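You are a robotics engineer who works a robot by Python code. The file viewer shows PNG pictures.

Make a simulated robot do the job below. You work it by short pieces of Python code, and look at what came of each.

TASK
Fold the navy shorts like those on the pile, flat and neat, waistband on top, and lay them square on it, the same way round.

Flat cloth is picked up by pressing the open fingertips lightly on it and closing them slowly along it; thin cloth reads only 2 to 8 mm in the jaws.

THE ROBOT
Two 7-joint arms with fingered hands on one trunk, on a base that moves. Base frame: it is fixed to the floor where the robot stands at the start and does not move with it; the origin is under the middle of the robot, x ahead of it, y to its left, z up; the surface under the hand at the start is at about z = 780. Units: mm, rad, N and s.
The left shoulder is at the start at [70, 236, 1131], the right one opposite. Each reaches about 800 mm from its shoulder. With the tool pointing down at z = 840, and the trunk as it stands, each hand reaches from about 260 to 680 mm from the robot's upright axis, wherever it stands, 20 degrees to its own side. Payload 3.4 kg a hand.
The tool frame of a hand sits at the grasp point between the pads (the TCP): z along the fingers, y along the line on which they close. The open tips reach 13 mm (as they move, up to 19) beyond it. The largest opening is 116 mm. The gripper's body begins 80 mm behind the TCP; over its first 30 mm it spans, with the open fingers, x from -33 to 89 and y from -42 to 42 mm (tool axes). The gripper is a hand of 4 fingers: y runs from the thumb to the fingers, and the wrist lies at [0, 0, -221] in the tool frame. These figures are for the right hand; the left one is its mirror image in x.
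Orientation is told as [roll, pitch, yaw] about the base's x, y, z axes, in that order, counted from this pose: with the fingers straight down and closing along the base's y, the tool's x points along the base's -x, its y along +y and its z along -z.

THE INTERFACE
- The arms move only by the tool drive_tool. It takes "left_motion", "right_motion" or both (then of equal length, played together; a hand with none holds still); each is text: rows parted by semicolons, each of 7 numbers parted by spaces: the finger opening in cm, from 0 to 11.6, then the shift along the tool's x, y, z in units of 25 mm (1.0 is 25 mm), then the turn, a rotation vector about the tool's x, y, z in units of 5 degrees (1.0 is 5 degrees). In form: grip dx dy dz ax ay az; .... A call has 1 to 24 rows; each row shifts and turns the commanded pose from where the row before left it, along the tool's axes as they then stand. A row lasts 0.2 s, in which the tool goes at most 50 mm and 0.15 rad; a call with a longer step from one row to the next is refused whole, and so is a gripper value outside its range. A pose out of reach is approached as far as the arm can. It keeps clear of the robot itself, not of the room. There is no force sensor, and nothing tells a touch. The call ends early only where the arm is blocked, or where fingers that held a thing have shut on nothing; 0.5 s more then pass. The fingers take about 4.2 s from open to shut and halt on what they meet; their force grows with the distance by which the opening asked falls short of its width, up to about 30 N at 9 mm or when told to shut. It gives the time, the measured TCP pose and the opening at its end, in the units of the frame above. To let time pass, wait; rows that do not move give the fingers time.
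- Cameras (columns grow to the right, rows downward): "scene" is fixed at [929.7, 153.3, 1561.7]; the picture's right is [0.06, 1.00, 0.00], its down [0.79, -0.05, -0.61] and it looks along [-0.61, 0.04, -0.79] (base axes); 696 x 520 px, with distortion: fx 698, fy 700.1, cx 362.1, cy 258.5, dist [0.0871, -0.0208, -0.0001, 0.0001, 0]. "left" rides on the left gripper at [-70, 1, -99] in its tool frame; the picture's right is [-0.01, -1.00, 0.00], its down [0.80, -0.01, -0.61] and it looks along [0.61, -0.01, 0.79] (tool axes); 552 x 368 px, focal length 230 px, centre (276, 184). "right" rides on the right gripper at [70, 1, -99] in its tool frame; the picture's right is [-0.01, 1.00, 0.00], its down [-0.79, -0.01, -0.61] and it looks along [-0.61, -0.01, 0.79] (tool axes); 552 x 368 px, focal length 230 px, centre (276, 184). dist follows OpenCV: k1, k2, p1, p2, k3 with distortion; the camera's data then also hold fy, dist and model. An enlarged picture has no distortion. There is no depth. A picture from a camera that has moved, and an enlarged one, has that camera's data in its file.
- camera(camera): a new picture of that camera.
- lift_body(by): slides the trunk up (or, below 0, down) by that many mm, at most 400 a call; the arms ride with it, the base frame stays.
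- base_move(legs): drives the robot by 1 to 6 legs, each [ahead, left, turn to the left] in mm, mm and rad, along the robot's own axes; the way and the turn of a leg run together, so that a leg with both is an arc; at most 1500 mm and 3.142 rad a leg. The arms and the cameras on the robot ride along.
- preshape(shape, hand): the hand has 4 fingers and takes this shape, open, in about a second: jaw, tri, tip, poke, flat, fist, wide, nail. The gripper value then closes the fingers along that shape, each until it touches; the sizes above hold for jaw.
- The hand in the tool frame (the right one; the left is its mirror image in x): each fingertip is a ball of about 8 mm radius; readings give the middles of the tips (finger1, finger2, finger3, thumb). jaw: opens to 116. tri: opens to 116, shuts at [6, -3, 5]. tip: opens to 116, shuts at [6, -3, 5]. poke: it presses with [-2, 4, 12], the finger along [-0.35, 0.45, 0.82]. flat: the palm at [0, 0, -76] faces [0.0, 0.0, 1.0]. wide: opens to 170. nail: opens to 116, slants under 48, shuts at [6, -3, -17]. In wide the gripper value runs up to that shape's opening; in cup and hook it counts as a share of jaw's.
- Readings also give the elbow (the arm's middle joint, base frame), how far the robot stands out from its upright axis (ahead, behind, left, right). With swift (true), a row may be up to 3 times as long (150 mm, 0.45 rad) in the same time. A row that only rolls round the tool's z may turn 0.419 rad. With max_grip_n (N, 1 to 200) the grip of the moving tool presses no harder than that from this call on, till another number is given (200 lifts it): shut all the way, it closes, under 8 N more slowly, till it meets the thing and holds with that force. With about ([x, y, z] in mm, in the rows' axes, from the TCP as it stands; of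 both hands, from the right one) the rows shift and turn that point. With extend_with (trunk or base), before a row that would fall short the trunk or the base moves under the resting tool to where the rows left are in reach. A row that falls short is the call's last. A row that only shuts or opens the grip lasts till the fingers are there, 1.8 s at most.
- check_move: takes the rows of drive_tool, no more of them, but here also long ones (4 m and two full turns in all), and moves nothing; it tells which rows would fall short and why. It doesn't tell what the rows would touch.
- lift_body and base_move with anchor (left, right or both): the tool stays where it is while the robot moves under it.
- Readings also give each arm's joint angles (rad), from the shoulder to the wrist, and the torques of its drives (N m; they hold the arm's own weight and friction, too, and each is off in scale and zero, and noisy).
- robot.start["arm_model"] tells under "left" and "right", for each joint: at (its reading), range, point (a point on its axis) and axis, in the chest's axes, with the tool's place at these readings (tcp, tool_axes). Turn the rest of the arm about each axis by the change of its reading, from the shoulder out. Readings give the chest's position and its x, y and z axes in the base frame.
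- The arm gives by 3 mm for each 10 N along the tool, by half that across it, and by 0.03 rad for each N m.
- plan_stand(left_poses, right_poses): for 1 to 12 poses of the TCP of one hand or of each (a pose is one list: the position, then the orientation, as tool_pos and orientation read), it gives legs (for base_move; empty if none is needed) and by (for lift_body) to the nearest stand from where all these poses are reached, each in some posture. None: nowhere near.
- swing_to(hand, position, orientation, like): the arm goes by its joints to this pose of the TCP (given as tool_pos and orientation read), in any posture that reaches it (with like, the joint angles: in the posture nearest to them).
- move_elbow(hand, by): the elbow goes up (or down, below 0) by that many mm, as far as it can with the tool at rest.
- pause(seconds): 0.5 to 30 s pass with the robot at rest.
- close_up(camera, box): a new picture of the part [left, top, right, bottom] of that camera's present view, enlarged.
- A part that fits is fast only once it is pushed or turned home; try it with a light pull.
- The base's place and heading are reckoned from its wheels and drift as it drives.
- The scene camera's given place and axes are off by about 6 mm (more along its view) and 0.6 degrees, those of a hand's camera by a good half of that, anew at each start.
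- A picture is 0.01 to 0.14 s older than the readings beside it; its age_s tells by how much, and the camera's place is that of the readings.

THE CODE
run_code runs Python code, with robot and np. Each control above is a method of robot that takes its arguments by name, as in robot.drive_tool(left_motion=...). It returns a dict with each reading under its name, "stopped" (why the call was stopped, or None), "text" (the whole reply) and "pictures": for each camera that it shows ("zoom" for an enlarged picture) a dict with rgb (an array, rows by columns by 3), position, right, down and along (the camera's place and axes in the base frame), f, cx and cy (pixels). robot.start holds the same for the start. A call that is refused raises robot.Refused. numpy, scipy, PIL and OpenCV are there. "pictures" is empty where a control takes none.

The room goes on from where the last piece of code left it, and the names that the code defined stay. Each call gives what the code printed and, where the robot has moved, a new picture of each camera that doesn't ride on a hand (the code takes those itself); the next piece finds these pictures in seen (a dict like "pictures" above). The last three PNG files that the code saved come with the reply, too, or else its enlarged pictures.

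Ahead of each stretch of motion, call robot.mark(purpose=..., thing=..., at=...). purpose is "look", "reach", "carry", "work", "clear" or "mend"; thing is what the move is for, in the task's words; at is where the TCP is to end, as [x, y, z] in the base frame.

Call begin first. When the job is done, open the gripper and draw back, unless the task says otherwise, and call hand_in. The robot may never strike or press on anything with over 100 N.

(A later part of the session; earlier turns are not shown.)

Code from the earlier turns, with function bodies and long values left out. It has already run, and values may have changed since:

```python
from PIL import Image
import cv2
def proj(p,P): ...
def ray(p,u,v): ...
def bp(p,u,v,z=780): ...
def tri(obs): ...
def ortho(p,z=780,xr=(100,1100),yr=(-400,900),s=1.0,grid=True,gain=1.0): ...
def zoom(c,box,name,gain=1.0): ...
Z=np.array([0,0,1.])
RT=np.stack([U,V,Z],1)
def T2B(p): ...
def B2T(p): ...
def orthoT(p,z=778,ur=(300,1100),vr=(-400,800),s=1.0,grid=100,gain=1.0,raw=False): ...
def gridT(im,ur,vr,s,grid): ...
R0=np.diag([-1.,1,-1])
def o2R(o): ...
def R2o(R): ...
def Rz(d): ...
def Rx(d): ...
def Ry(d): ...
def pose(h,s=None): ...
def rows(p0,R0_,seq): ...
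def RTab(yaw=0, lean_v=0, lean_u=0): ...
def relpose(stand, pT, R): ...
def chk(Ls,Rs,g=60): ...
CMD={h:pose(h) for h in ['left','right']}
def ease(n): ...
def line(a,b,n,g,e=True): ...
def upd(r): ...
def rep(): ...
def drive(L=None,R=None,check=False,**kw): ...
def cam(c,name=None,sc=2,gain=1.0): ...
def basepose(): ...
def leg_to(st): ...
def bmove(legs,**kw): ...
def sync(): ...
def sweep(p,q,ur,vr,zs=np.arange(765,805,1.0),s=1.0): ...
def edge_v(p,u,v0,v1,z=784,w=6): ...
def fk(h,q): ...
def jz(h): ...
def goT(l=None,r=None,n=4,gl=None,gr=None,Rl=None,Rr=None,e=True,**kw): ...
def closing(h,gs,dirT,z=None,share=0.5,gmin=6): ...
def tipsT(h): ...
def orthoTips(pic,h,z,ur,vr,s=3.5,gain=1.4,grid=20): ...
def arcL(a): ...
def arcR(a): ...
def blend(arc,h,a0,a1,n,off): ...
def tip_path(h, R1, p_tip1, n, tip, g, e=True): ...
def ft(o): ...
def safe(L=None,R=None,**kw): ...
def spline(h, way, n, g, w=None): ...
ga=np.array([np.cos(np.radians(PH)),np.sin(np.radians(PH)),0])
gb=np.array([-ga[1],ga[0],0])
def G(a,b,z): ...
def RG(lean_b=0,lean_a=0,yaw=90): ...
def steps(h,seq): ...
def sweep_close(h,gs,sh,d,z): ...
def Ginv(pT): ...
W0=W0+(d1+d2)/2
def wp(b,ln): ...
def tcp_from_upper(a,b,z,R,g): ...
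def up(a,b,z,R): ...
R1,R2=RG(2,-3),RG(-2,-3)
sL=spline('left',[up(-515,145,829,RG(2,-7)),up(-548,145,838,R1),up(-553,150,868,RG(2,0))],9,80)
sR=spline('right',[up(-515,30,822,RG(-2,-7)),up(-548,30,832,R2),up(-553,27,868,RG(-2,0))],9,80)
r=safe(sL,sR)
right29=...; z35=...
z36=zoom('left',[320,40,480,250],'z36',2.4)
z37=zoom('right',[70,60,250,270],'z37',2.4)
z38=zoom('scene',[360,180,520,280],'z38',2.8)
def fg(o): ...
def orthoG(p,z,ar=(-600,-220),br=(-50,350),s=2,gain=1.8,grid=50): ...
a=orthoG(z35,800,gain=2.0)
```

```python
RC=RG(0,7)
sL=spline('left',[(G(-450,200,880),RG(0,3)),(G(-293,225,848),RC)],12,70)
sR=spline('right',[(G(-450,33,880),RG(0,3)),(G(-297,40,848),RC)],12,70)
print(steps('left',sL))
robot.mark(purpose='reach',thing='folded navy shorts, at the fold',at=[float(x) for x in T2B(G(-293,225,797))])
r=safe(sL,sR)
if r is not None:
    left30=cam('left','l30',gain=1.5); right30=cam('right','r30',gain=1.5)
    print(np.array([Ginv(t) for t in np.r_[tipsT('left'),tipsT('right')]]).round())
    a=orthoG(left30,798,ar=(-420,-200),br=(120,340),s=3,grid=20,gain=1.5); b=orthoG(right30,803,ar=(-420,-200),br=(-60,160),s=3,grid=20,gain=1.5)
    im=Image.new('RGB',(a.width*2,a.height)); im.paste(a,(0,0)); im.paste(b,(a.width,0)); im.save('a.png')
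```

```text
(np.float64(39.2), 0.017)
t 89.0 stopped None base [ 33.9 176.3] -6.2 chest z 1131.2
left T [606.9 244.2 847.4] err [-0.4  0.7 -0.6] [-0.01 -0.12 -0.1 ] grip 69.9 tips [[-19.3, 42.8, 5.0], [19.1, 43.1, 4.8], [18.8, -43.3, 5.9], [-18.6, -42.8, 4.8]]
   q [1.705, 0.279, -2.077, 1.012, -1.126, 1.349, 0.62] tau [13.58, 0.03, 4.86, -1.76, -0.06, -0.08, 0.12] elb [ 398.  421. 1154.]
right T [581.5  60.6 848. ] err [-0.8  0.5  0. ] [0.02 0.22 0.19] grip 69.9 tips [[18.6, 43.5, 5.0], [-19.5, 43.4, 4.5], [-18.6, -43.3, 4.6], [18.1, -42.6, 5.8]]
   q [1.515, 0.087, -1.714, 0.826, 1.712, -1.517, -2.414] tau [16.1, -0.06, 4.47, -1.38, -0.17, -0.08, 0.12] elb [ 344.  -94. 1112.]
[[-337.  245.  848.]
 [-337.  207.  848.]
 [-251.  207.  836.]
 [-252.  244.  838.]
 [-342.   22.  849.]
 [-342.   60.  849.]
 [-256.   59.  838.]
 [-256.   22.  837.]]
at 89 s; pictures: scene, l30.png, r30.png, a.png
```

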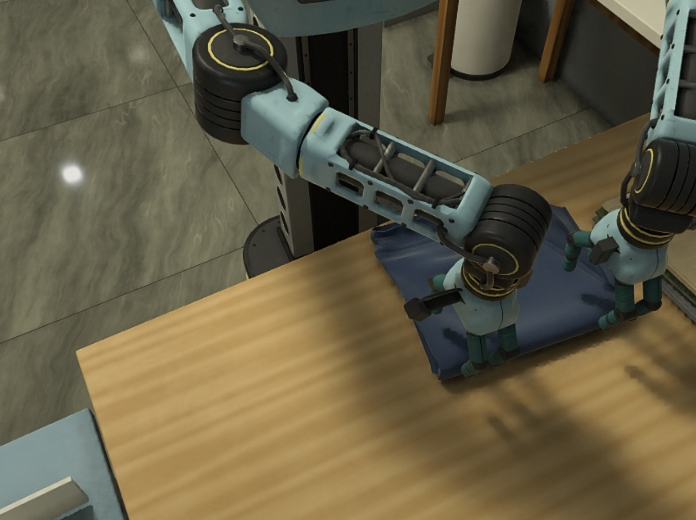

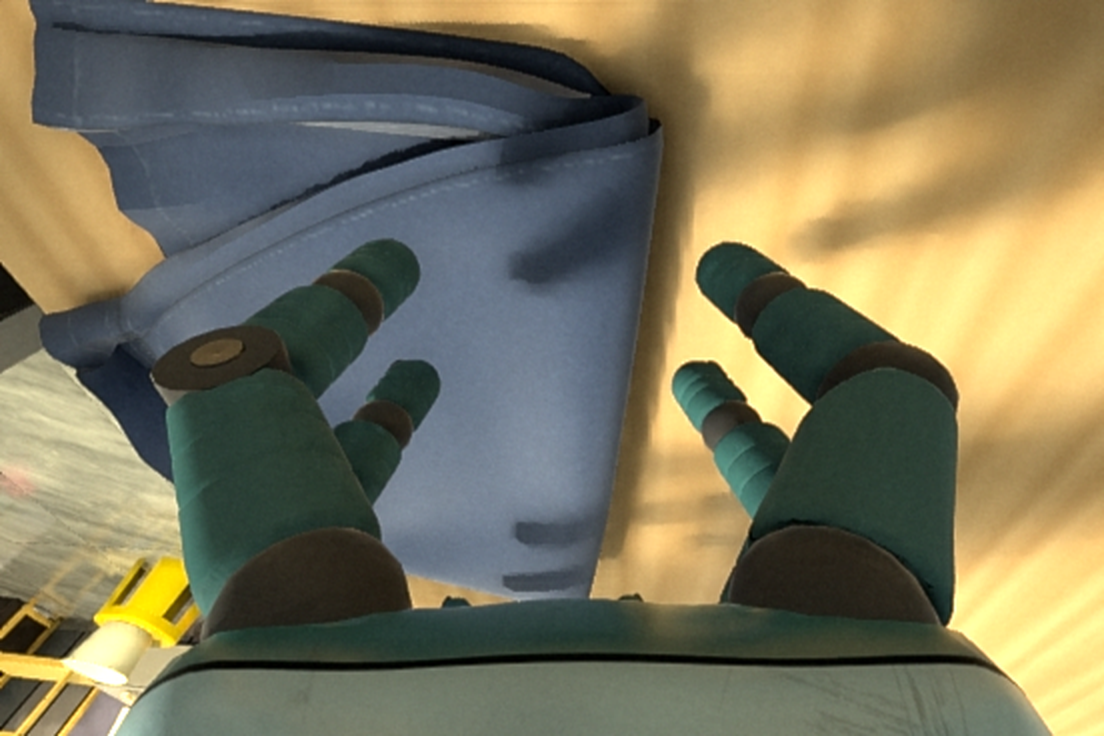

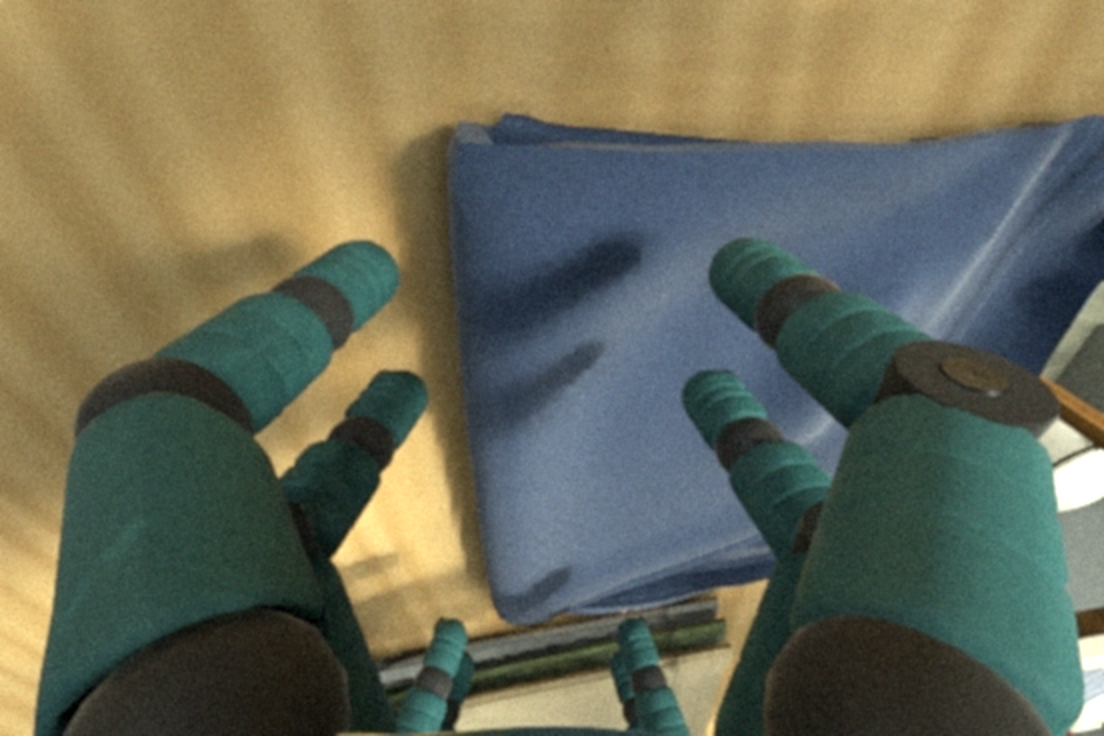

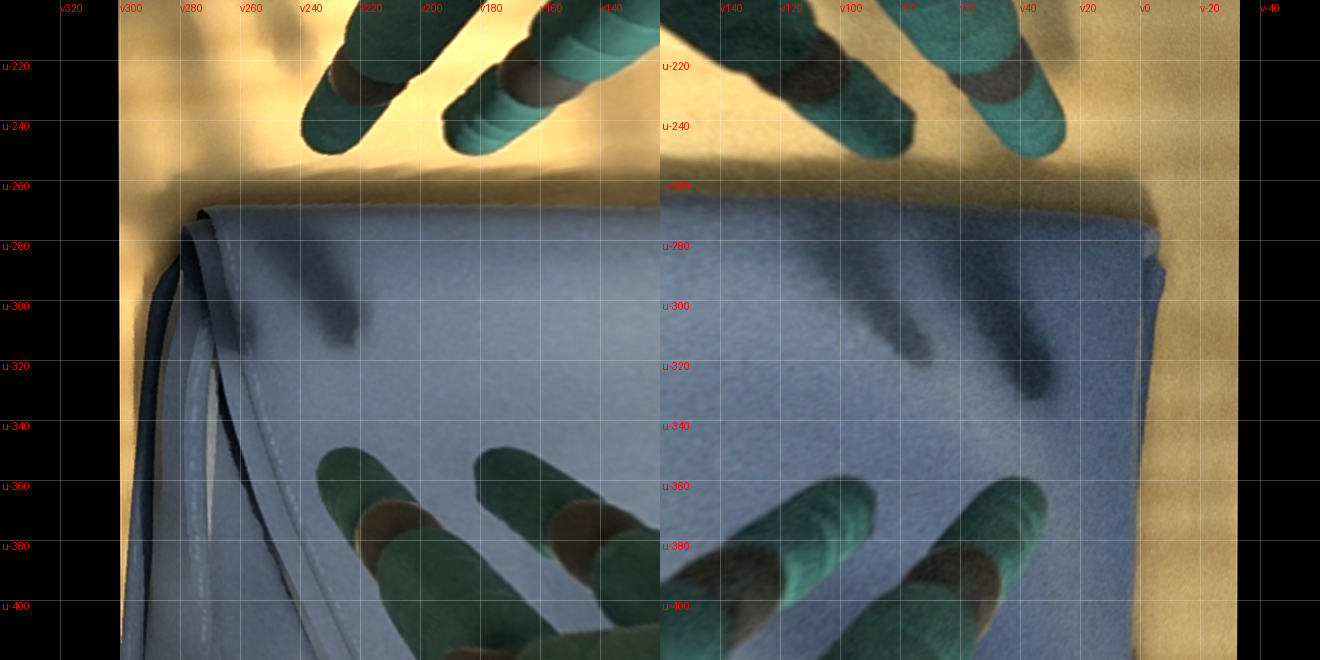

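```python
def grabC(h,a0,b):
    seq=spline(h,[(G(a0,b,796.5),RC)],5,70)
    gs=[70,65,60,55,50,45,40,35]; sh=[2.5,5,7.5,10,12.5,15,16.5,17.5]
    for i,(g,s) in enumerate(zip(gs,sh)):
        seq.append((T2B(G(a0-s,b,796.5)),RG(0,7+4*(i+1)/8),g))
    return seq
r=safe(grabC('left',-295,225),grabC('right',-297,40))
if r is not None:
    print(np.array([Ginv(t) for t in np.r_[tipsT('left'),tipsT('right')]]).round())
    left31=cam('left','l31',gain=1.7); right31=cam('right','r31',gain=1.7)
    z39=zoom('scene',[400,220,680,430],'z39',2.2)
```

```text
t 92.2 stopped None base [ 34.  176.3] -6.2 chest z 1131.3
left T [587.5 245.7 797.7] err [-0.4  0.   1.2] [0.03 0.23 0.02] grip 25.2 tips [[-18.9, 9.1, -0.1], [19.3, 13.5, 1.0], [19.0, -13.6, 0.7], [-18.6, -14.6, 1.8]]
   q [1.595, 0.251, -2.084, 0.955, -1.124, 1.337, 0.595] tau [11.82, 0.35, 3.71, -1.84, -0.12, 0.24, 0.08] elb [ 399.  414. 1124.]
right T [565.7  62.3 797.7] err [0.8 0.1 1.2] [0.01 0.11 0.08] grip 20.7 tips [[18.7, 9.9, 1.1], [-19.4, 12.4, 2.4], [-18.9, -13.0, 2.5], [18.8, -14.1, 3.2]]
   q [1.405, 0.042, -1.705, 0.728, 1.686, -1.501, -2.463] tau [11.85, -2.08, 3.42, -0.82, 0.04, -0.35, 0.11] elb [ 341.  -82. 1082.]
[[-322.  244.  800.]
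 [-326.  206.  799.]
 [-300.  206.  794.]
 [-299.  244.  793.]
 [-324.   22.  799.]
 [-326.   60.  798.]
 [-301.   59.  793.]
 [-300.   21.  792.]]
z39 (517, 696, 3) {'position': array([ 929.7,  153.3, 1561.7]), 'right': array([0.0581, 0.9983, 0.    ]), 'down': array([ 0.793 , -0.0461, -0.6075]), 'along': array([-0.6065,  0.0353, -0.7943]), 'f': 1732.0, 'cx': -86.6, 'cy': 95.0, 'age_s': 0.051}
at 93 s; pictures: scene, l31.png, r31.png, z39.png
```

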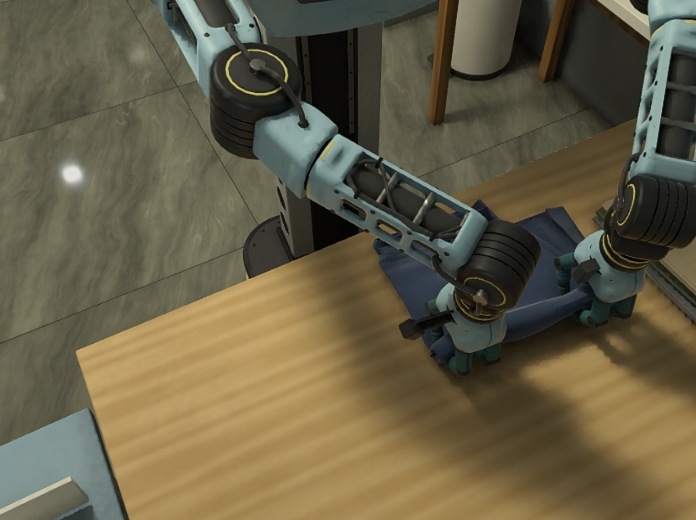

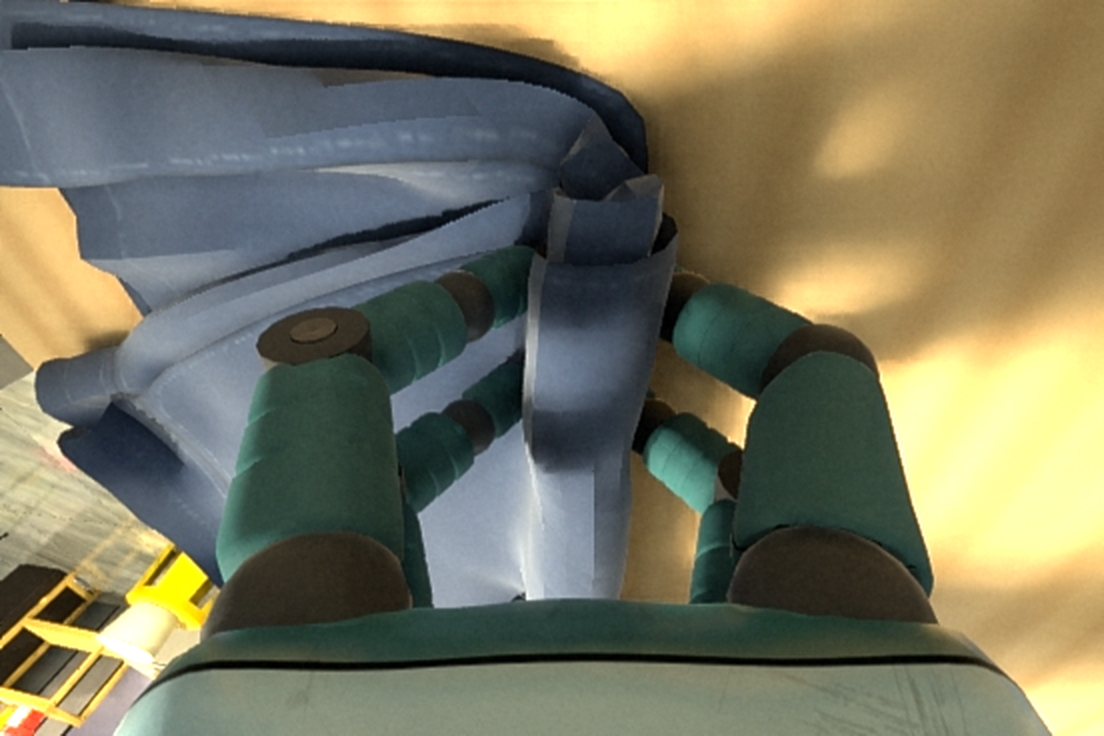

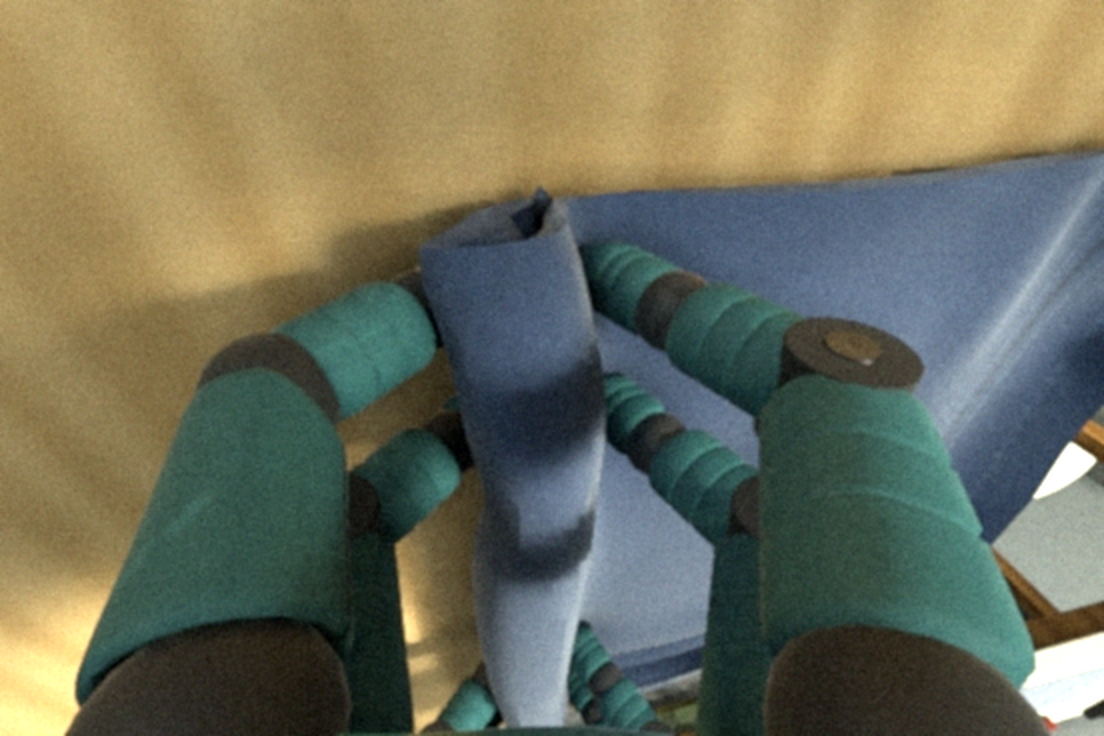

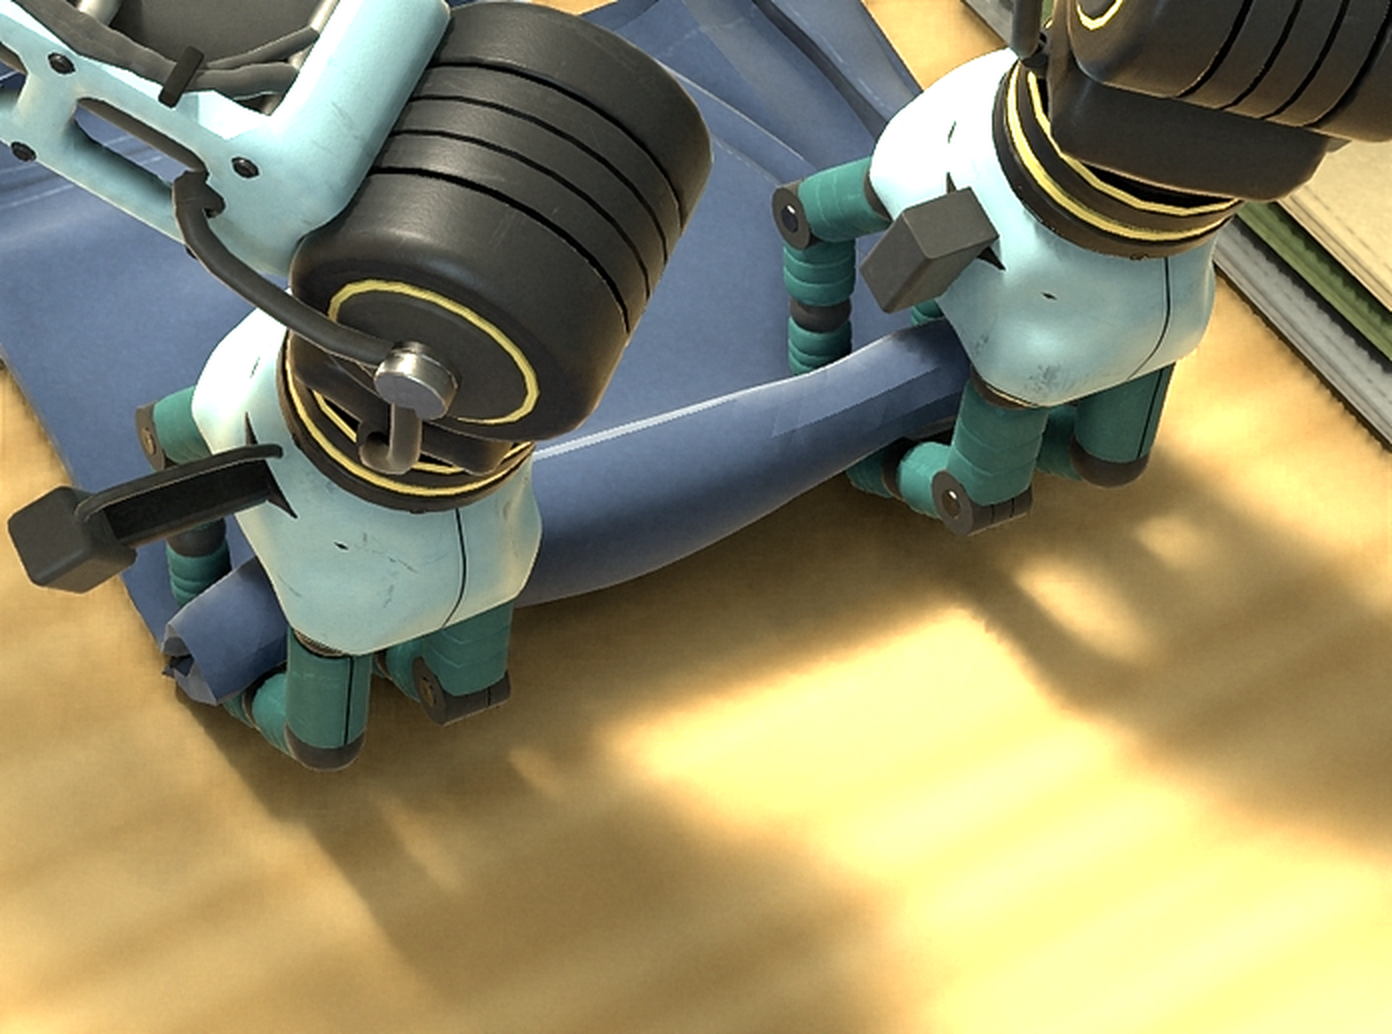

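```python
PP=1.3
pa=np.array([np.cos(np.radians(PP)),np.sin(np.radians(PP)),0]); pb=np.array([-pa[1],pa[0],0])
P0=np.array([478,372,0.])
def Pp(a,b,z): return P0+a*pa+b*pb+z*Z
def RP(lean_a=0,lean_b=0): return RT@Rz(PP)@Rx(-lean_b)@Ry(lean_a)@Rz(90)@R0
def lift(b): return [(G(-335,b,838),RG(0,12)),(G(-415,b,925),RG(0,10)),(G(-490,b,1015),RG(0,4)),(G(-515,b,1072),RG(0,0))]
for stE in [(150,463,PP),(170,463,PP),(190,463,PP)]:
  for ln in (25,35):
    def sq(b): return [(T2B(p),R) for p,R in lift(b)[1::2]]+[relpose(stE,*w) for w in [(Pp(-10,b,1030),RP(0)),(Pp(100,b,930),RP(ln*.6)),(Pp(212,b,835),RP(ln)),(Pp(240,b,850),RP(8))]]
    print(stE,ln,chk(sq(225),sq(40),0)[:300])
```

```text
(150, 463, 1.3) 25 right hand would fall short: row 5 (row 5: the arm is stretched; short by 20.0 mm and 0.017 rad; another posture of the arm reaches the last pose; with extend_with the robot looks for a place from which the rows are in reach)
(150, 463, 1.3) 35 left hand would fall short: row 5, 6 (row 5: the arm is stretched; short by 32.0 mm and 0.052 rad; another posture of the arm reaches the last pose; with extend_with the robot looks for a place from which the rows are in reach) | right hand would fall short: row 5, 6 (row 5: the arm is stretched; sh
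(170, 463, 1.3) 25 every row is in reach
(170, 463, 1.3) 35 left hand would fall short: row 5 (row 5: the arm is stretched; short by 17.0 mm and 0.035 rad; another posture of the arm reaches the last pose; with extend_with the robot looks for a place from which the rows are in reach) | right hand would fall short: row 5, 6 (row 5: the arm is stretched; short
(190, 463, 1.3) 25 every row is in reach
(190, 463, 1.3) 35 right hand would fall short: row 5 (row 5: the arm is stretched; short by 17.0 mm and 0.035 rad; another posture of the arm reaches the last pose; with extend_with the robot looks for a place from which the rows are in reach)
at 93 s; pictures: scene
```

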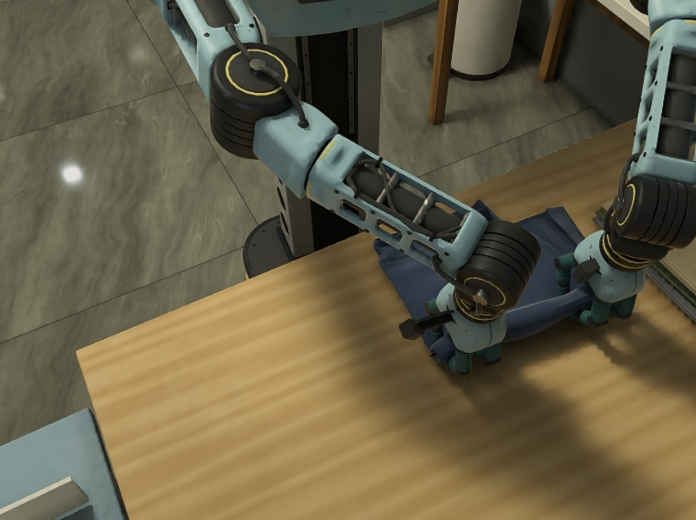

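```python
def lift(b): return [(G(-335,b,838),RG(0,12)),(G(-412,b,925),RG(0,10)),(G(-495,b,1015),RG(0,4)),(G(-545,b,1068),RG(0,0))]
hold=lambda h:[(CMD[h][0]+[0,0,1.0],CMD[h][1],g) for g in (15,0,0)]
robot.mark(purpose='carry',thing='folded navy shorts, to the pile',at=[float(x) for x in T2B(Pp(212,225,835))])
sL=hold('left')+spline('left',lift(225),17,0); sR=hold('right')+spline('right',lift(40),17,0)
print(steps('left',sL))
r=safe(sL,sR)
if r is not None:
    left32=cam('left','l32',gain=1.7); right32=cam('right','r32',gain=1.7)
    z40=zoom('scene',[300,0,620,300],'z40',2.0)
```

```text
(np.float64(31.6), 0.027)
t 97.5 stopped None base [ 34.  176.3] -6.2 chest z 1132.1
left T [ 356.8  272.4 1068.2] err [-0.1  0.4  0.2] [0.03 0.28 0.13] grip 17.0 tips [[-18.9, 7.9, 1.3], [18.7, 11.5, 2.0], [18.4, -11.2, 3.3], [-18.9, -11.8, 2.6]]
   q [2.436, 0.836, -1.861, 2.229, -0.899, 1.541, 1.297] tau [6.94, -2.32, 5.11, -3.91, -0.1, -0.07, 0.03] elb [ 284.  568. 1282.]
right T [ 335.9   88.5 1067.8] err [-0.   0.3 -0.2] [-0.21  0.2  -0.1 ] grip 14.4 tips [[18.4, 9.4, 2.0], [-18.7, 12.5, 3.3], [-19.9, -9.8, 3.5], [18.4, -10.7, 3.7]]
   q [1.983, 0.531, -1.415, 2.073, 2.063, -1.705, -1.534] tau [9.87, -0.55, 5.96, -3.68, -0.17, -0.12, 0.03] elb [ 285. -207. 1236.]
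z40 (517, 696, 3) {'position': array([ 929.7,  153.3, 1561.7]), 'right': array([0.0581, 0.9983, 0.    ]), 'down': array([ 0.793 , -0.0461, -0.6075]), 'along': array([-0.6065,  0.0353, -0.7943]), 'f': 1219.6, 'cx': 179.4, 'cy': 444.9, 'age_s': 0.048}
at 99 s; pictures: scene, l32.png, r32.png, z40.png
```

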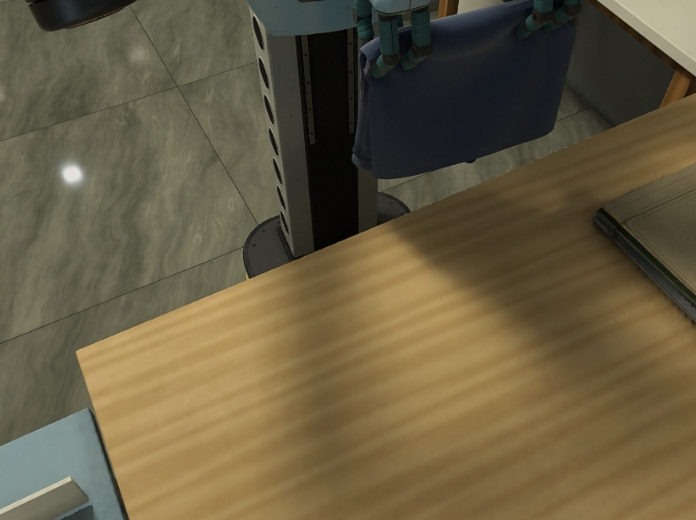

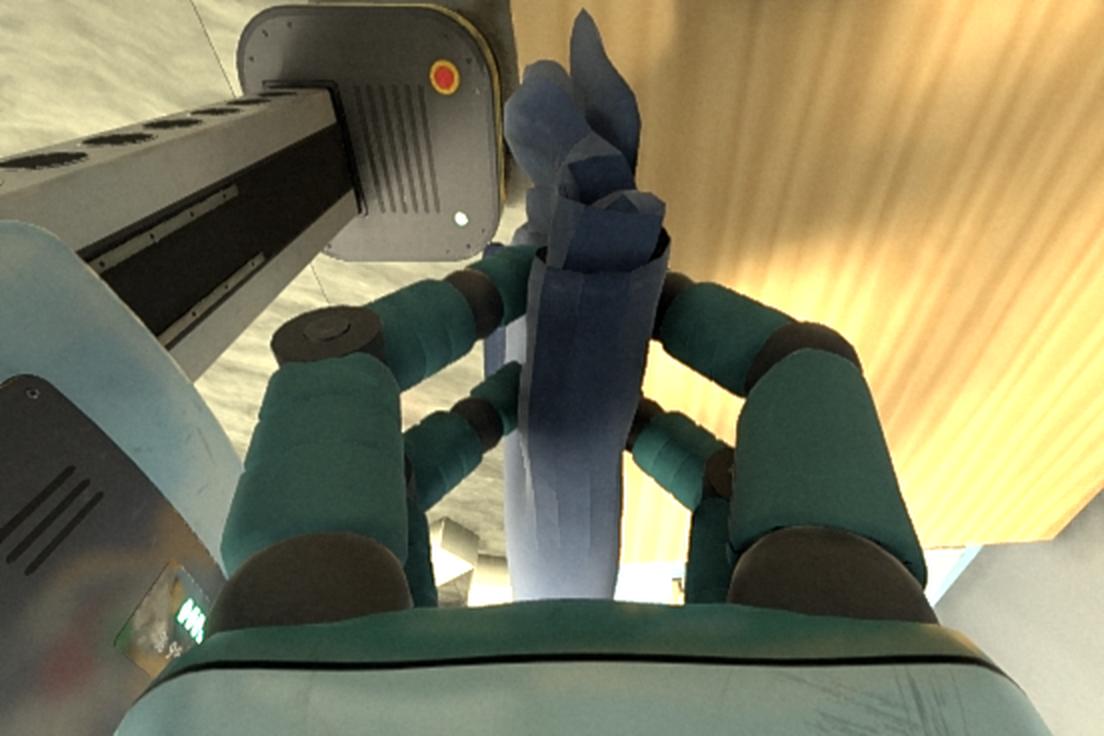

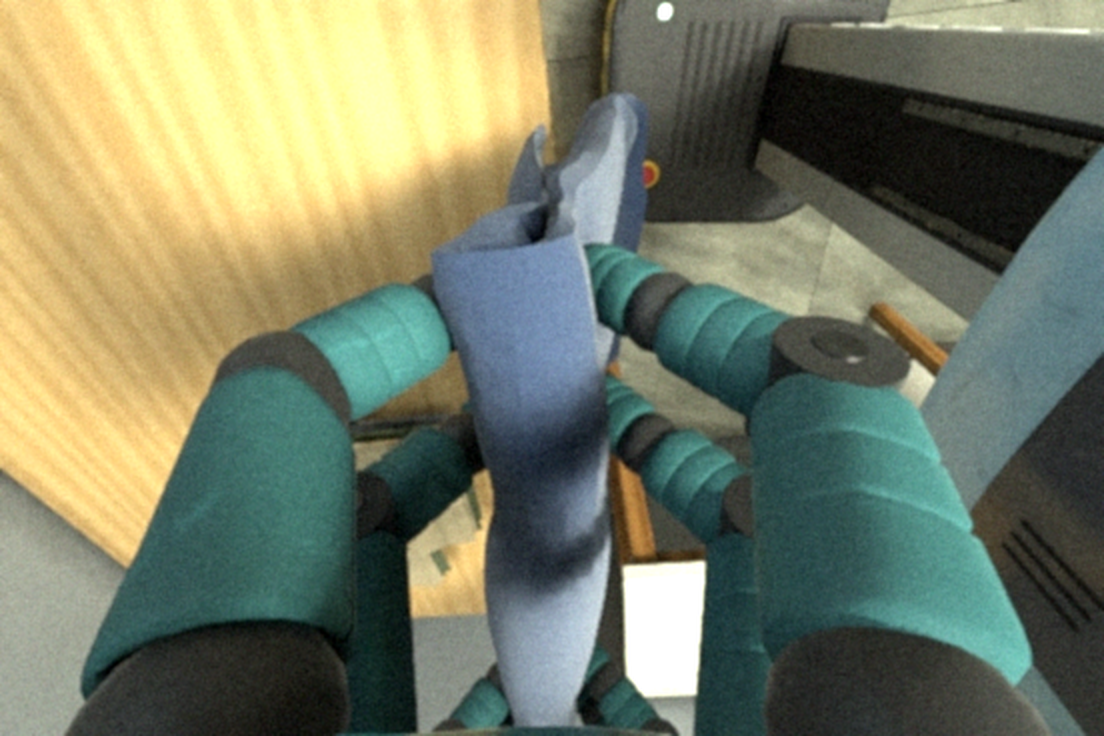

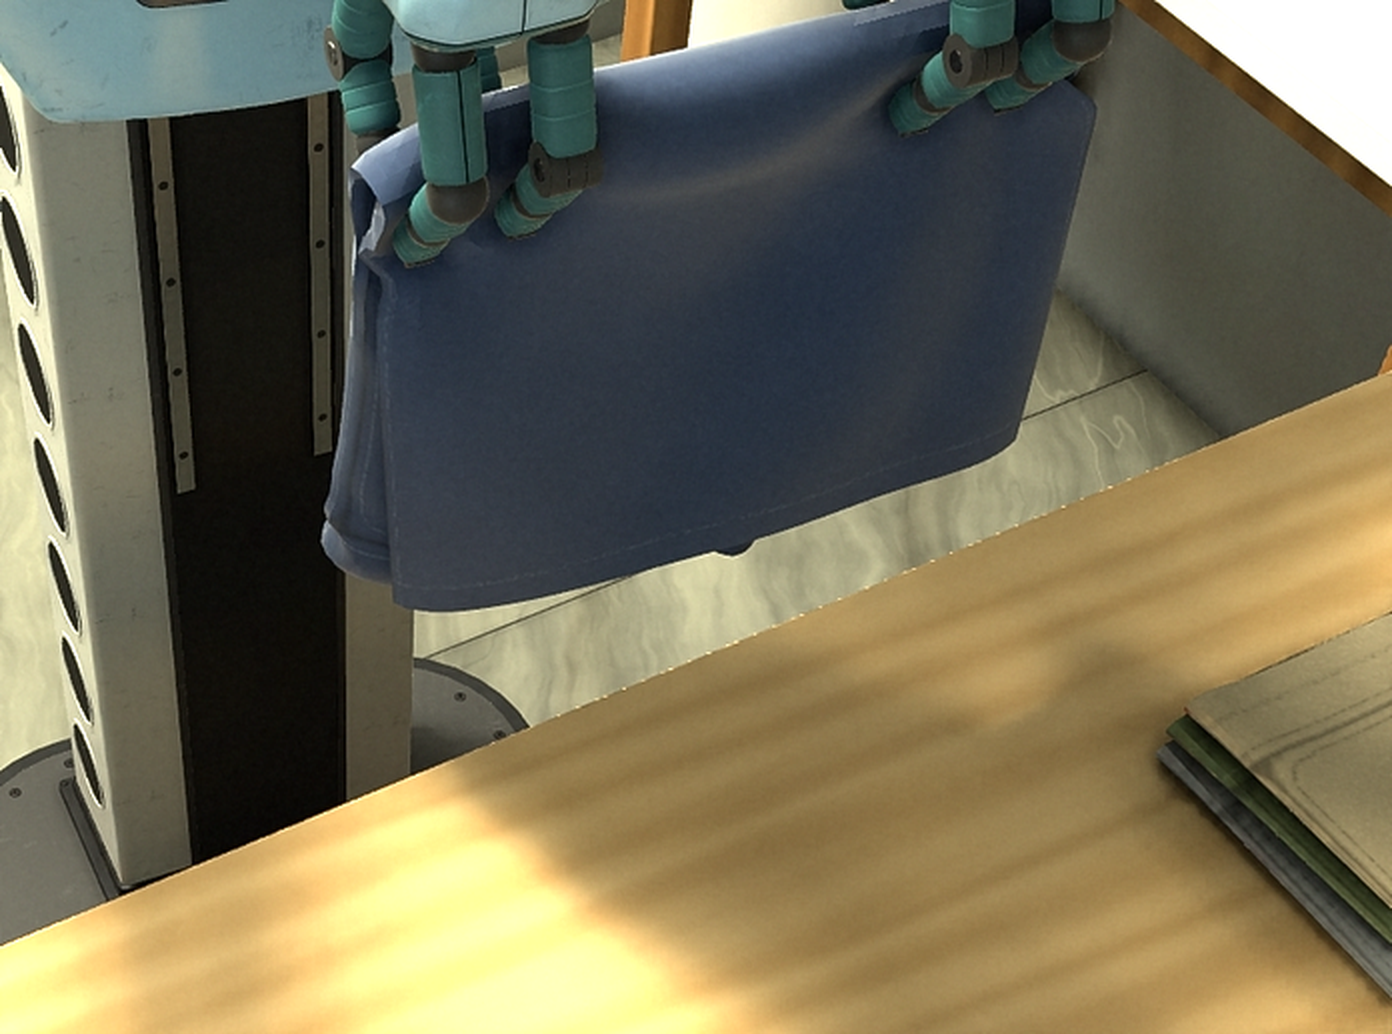

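```python
print('wall foot',B2T(bp(right29,660/2,468/2,0)).round(),B2T(bp(z40,1140/2,365/2,0)).round(),B2T(bp(z40,1060/2,292/2,0)).round())
print('legs',B2T(bp(right29,545/2,362/2,0)).round(),B2T(bp(right29,590/2,358/2,0)).round())
print('white table corner',ft([(right29,596/2,686/2),(right32,624/2,562/2)]))
for z in (750,800,850): print(z,B2T(bp(right32,624/2,562/2,z)).round(),B2T(bp(right32,624/2,695/2,z)).round(),B2T(bp(scene0,620,18,z)).round(),B2T(bp(scene0,695,75,z)).round())
z41=zoom('right',[270,200,400,368],'z41',1.0)
```

```text
wall foot [  67. 1273.    0.] [-347. 1279.    0.] [-471. 1279.    0.]
legs [386. 777.   0.] [264. 779.   0.]
white table corner (array([299.7, 727.4, 765.8]), [array([0.4, 0.1]), array([-0.3, -0.1])])
750 [298. 756. 750.] [ 316. 1372.  750.] [ 84. 756. 750.] [281. 757. 750.]
800 [301. 667. 800.] [ 318. 1209.  800.] [135. 694. 800.] [320. 694. 800.]
850 [305. 579. 850.] [ 319. 1047.  850.] [185. 632. 850.] [358. 632. 850.]
z41 (368, 552, 3) {'position': array([ 289.1,  156.3, 1166.3]), 'right': array([-0.952 , -0.3061,  0.003 ]), 'down': array([-0.2418,  0.7579,  0.6059]), 'along': array([-0.1878,  0.576 , -0.7956]), 'f': 503.3, 'cx': 146.8, 'cy': -35.0, 'age_s': 0.038}
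at 99 s; pictures: z41.png
```

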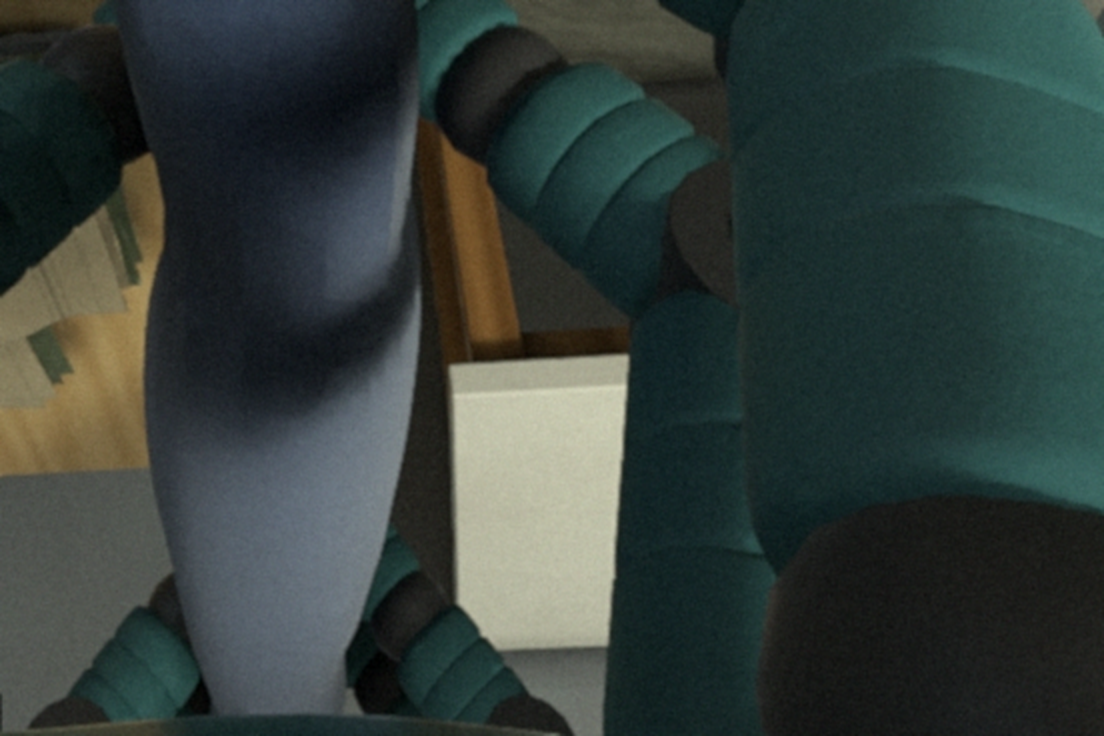

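```python
stE=(192,466,PP)
lg=leg_to(stE); print(lg)
r=bmove([lg]); sync()
left33=cam('left','l33',gain=1.4); right33=cam('right','r33',gain=1.4)
z42=zoom('scene',[520,0,696,330],'z42',1.8)
```

```text
[145.6, 296.5, 0.131]
t 102.1 stopped None base [185.7 460.2] 1.2 chest z 1132.1
left T [ 497.6  601.6 1067.6] err [ 4.1  4.5 -0.4] [0.11 0.   0.02] grip 17.0 tips [[-18.9, 7.9, 1.3], [18.7, 11.5, 2.0], [18.4, -11.2, 3.3], [-18.9, -11.8, 2.6]]
   q [2.436, 0.833, -1.861, 2.231, -0.902, 1.539, 1.299] tau [7.2, -2.02, 5.16, -3.45, 0.03, 0.01, 0.15] elb [ 386.  885. 1282.]
right T [ 500.8  416.7 1067.8] err [ 4.3  4.6 -0.2] [-0.17  0.17 -0.04] grip 14.4 tips [[18.4, 9.4, 2.0], [-19.2, 10.6, 2.9], [-19.9, -9.8, 3.5], [19.5, -11.5, 2.6]]
   q [1.983, 0.532, -1.415, 2.075, 2.063, -1.707, -1.534] tau [9.95, -0.32, 6.2, -3.28, -0.18, -0.14, 0.11] elb [ 489.  116. 1236.]
z42 (517, 696, 3) {'position': array([ 929.7,  153.3, 1561.7]), 'right': array([0.0581, 0.9983, 0.    ]), 'down': array([ 0.793 , -0.0461, -0.6075]), 'along': array([-0.6065,  0.0353, -0.7943]), 'f': 1111.4, 'cx': 129.8, 'cy': 404.2, 'age_s': 0.023}
at 102 s; pictures: scene, l33.png, r33.png, z42.png
```

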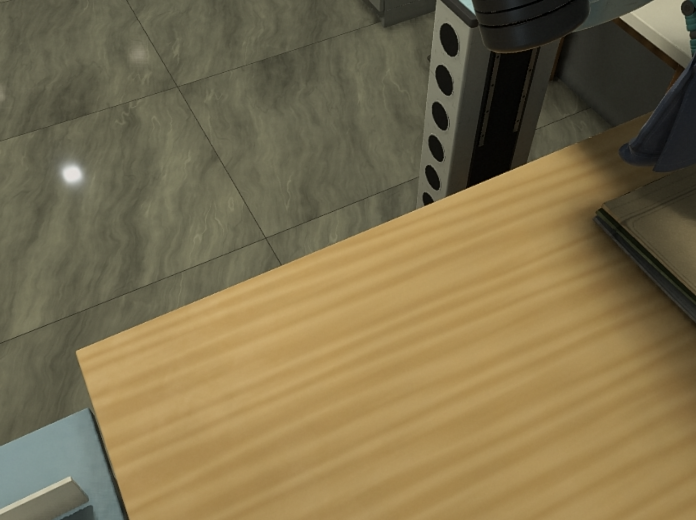

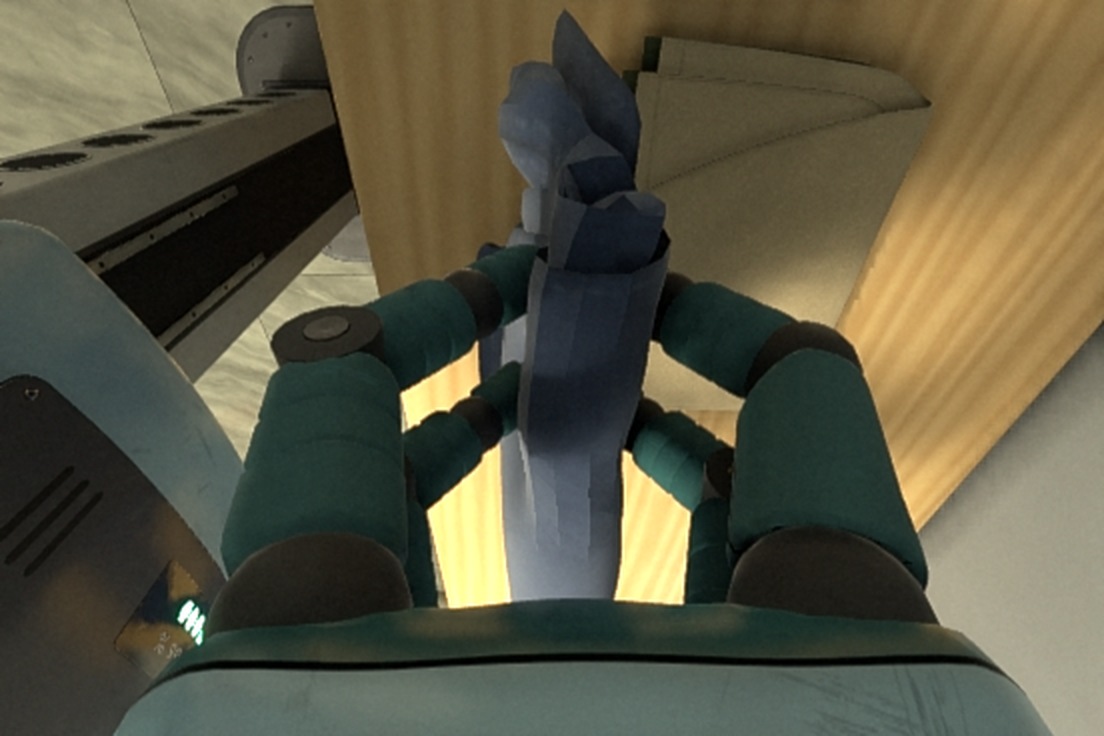

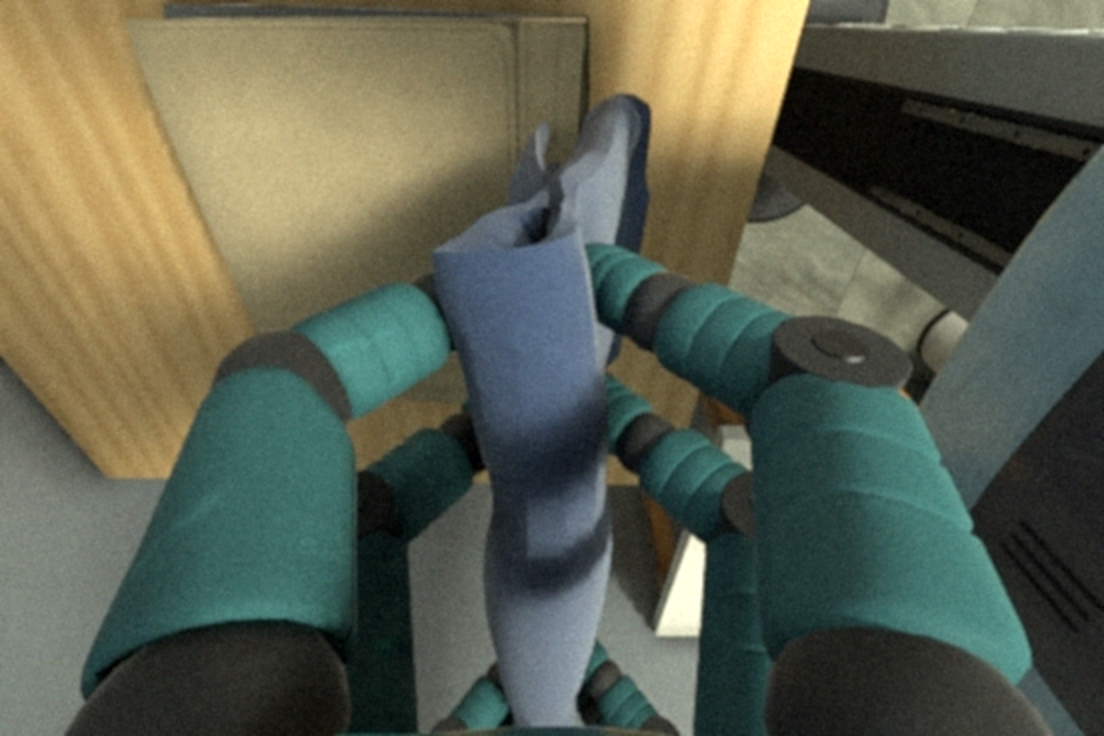

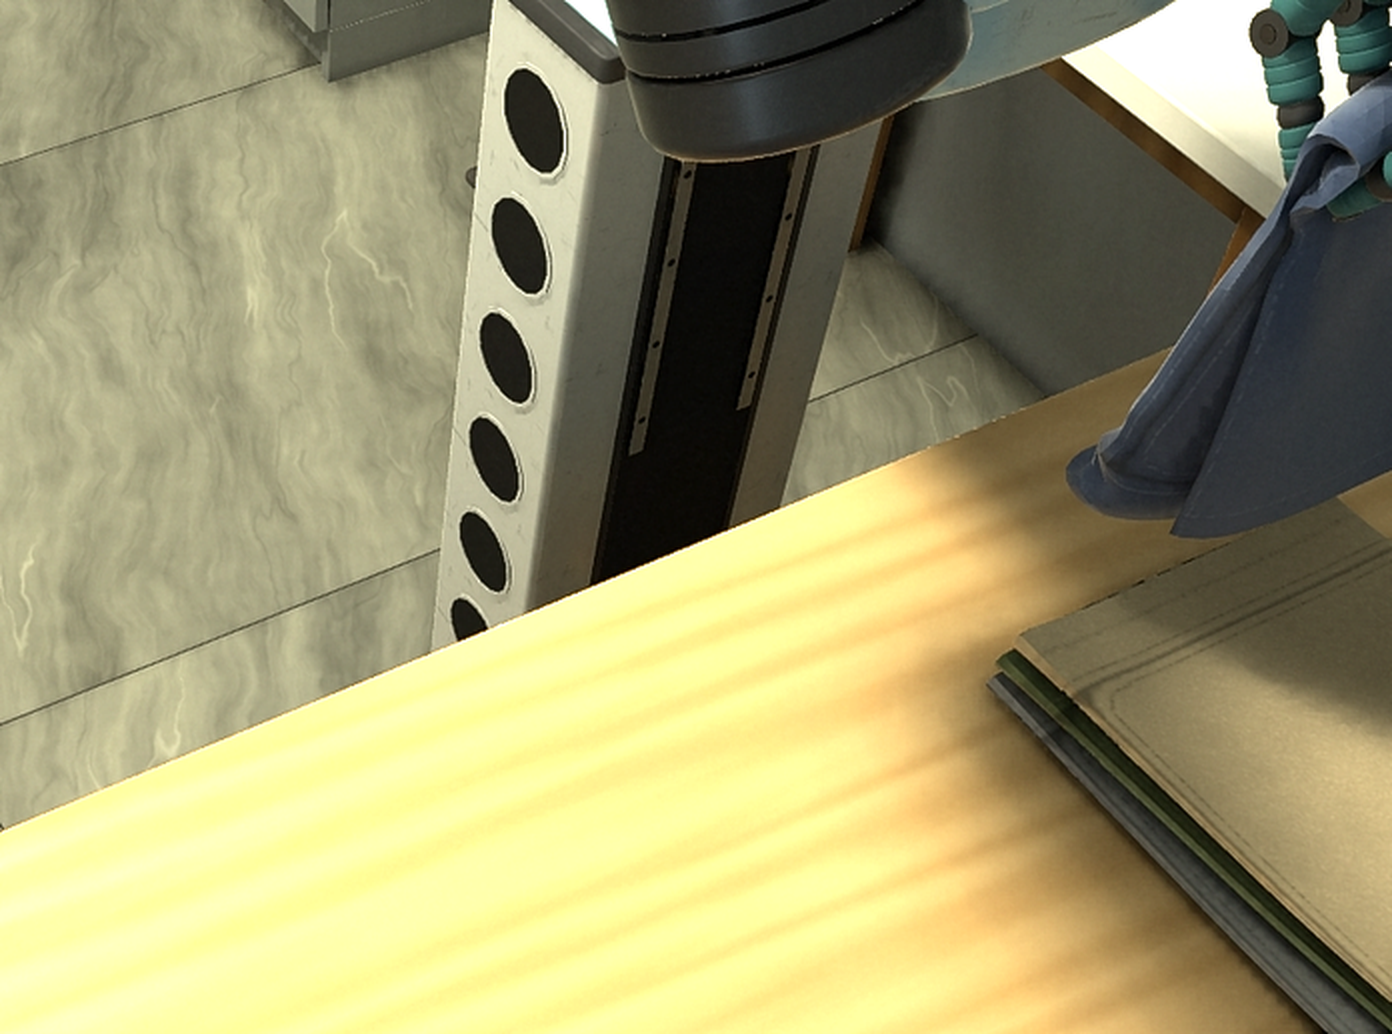

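```python
left33=cam('left'); right33=cam('right')
ur,vr=(420,800),(320,740)
a=orthoT(left33,815,ur,vr,s=1.8,grid=20,gain=1.8); b=orthoT(right33,820,ur,vr,s=1.8,grid=20,gain=1.6)
im=Image.new('RGB',(a.width*2,a.height)); im.paste(a,(0,0)); im.paste(b,(a.width,0)); im.save('a.png')
print('hem inner corner',ft([(right33,541/2,124/2),(z42,1172/2,535/2)]))
print('waist centre',ft([(right33,632/2,95/2),(z42,1068/2,478/2)]))
print('pile corner',ft([(right33,587/2,18/2),(z42,1015/2,643/2)]),'seam',ft([(right33,517/2,22/2),(z42,1080/2,695/2)]))
print('RH tips',tipsT('right').round(1))
z43=zoom('left',[300,0,490,130],'z43',2.0)
```

```text
hem inner corner (array([508.6, 392.8, 891.1]), [array([-1.9,  1.6]), array([-3.2, -0.7])])
waist centre (array([461. , 378.7, 890.3]), [array([-1.9,  1.2]), array([-2.4, -1. ])])
pile corner (array([484.5, 348.6, 825.4]), [array([-3.8,  2.8]), array([-5.6, -2.4])]) seam (array([524.7, 350.3, 829.2]), [array([-2.8,  2.5]), array([-4.9, -1.5])])
RH tips [[ 491.7  398.1 1065.9]
 [ 489.9  435.7 1064.9]
 [ 510.3  436.7 1064.2]
 [ 512.6  397.4 1065.2]]
z43 (368, 552, 3) {'position': array([ 164.7,  817.3, 1167.7]), 'right': array([0.8953, 0.4455, 0.0013]), 'down': array([ 0.3546, -0.7144,  0.6032]), 'along': array([ 0.2697, -0.5396, -0.7976]), 'f': 650.5, 'cx': -60.9, 'cy': 520.9, 'age_s': 0.053}
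at 102 s; pictures: a.png, z43.png
```

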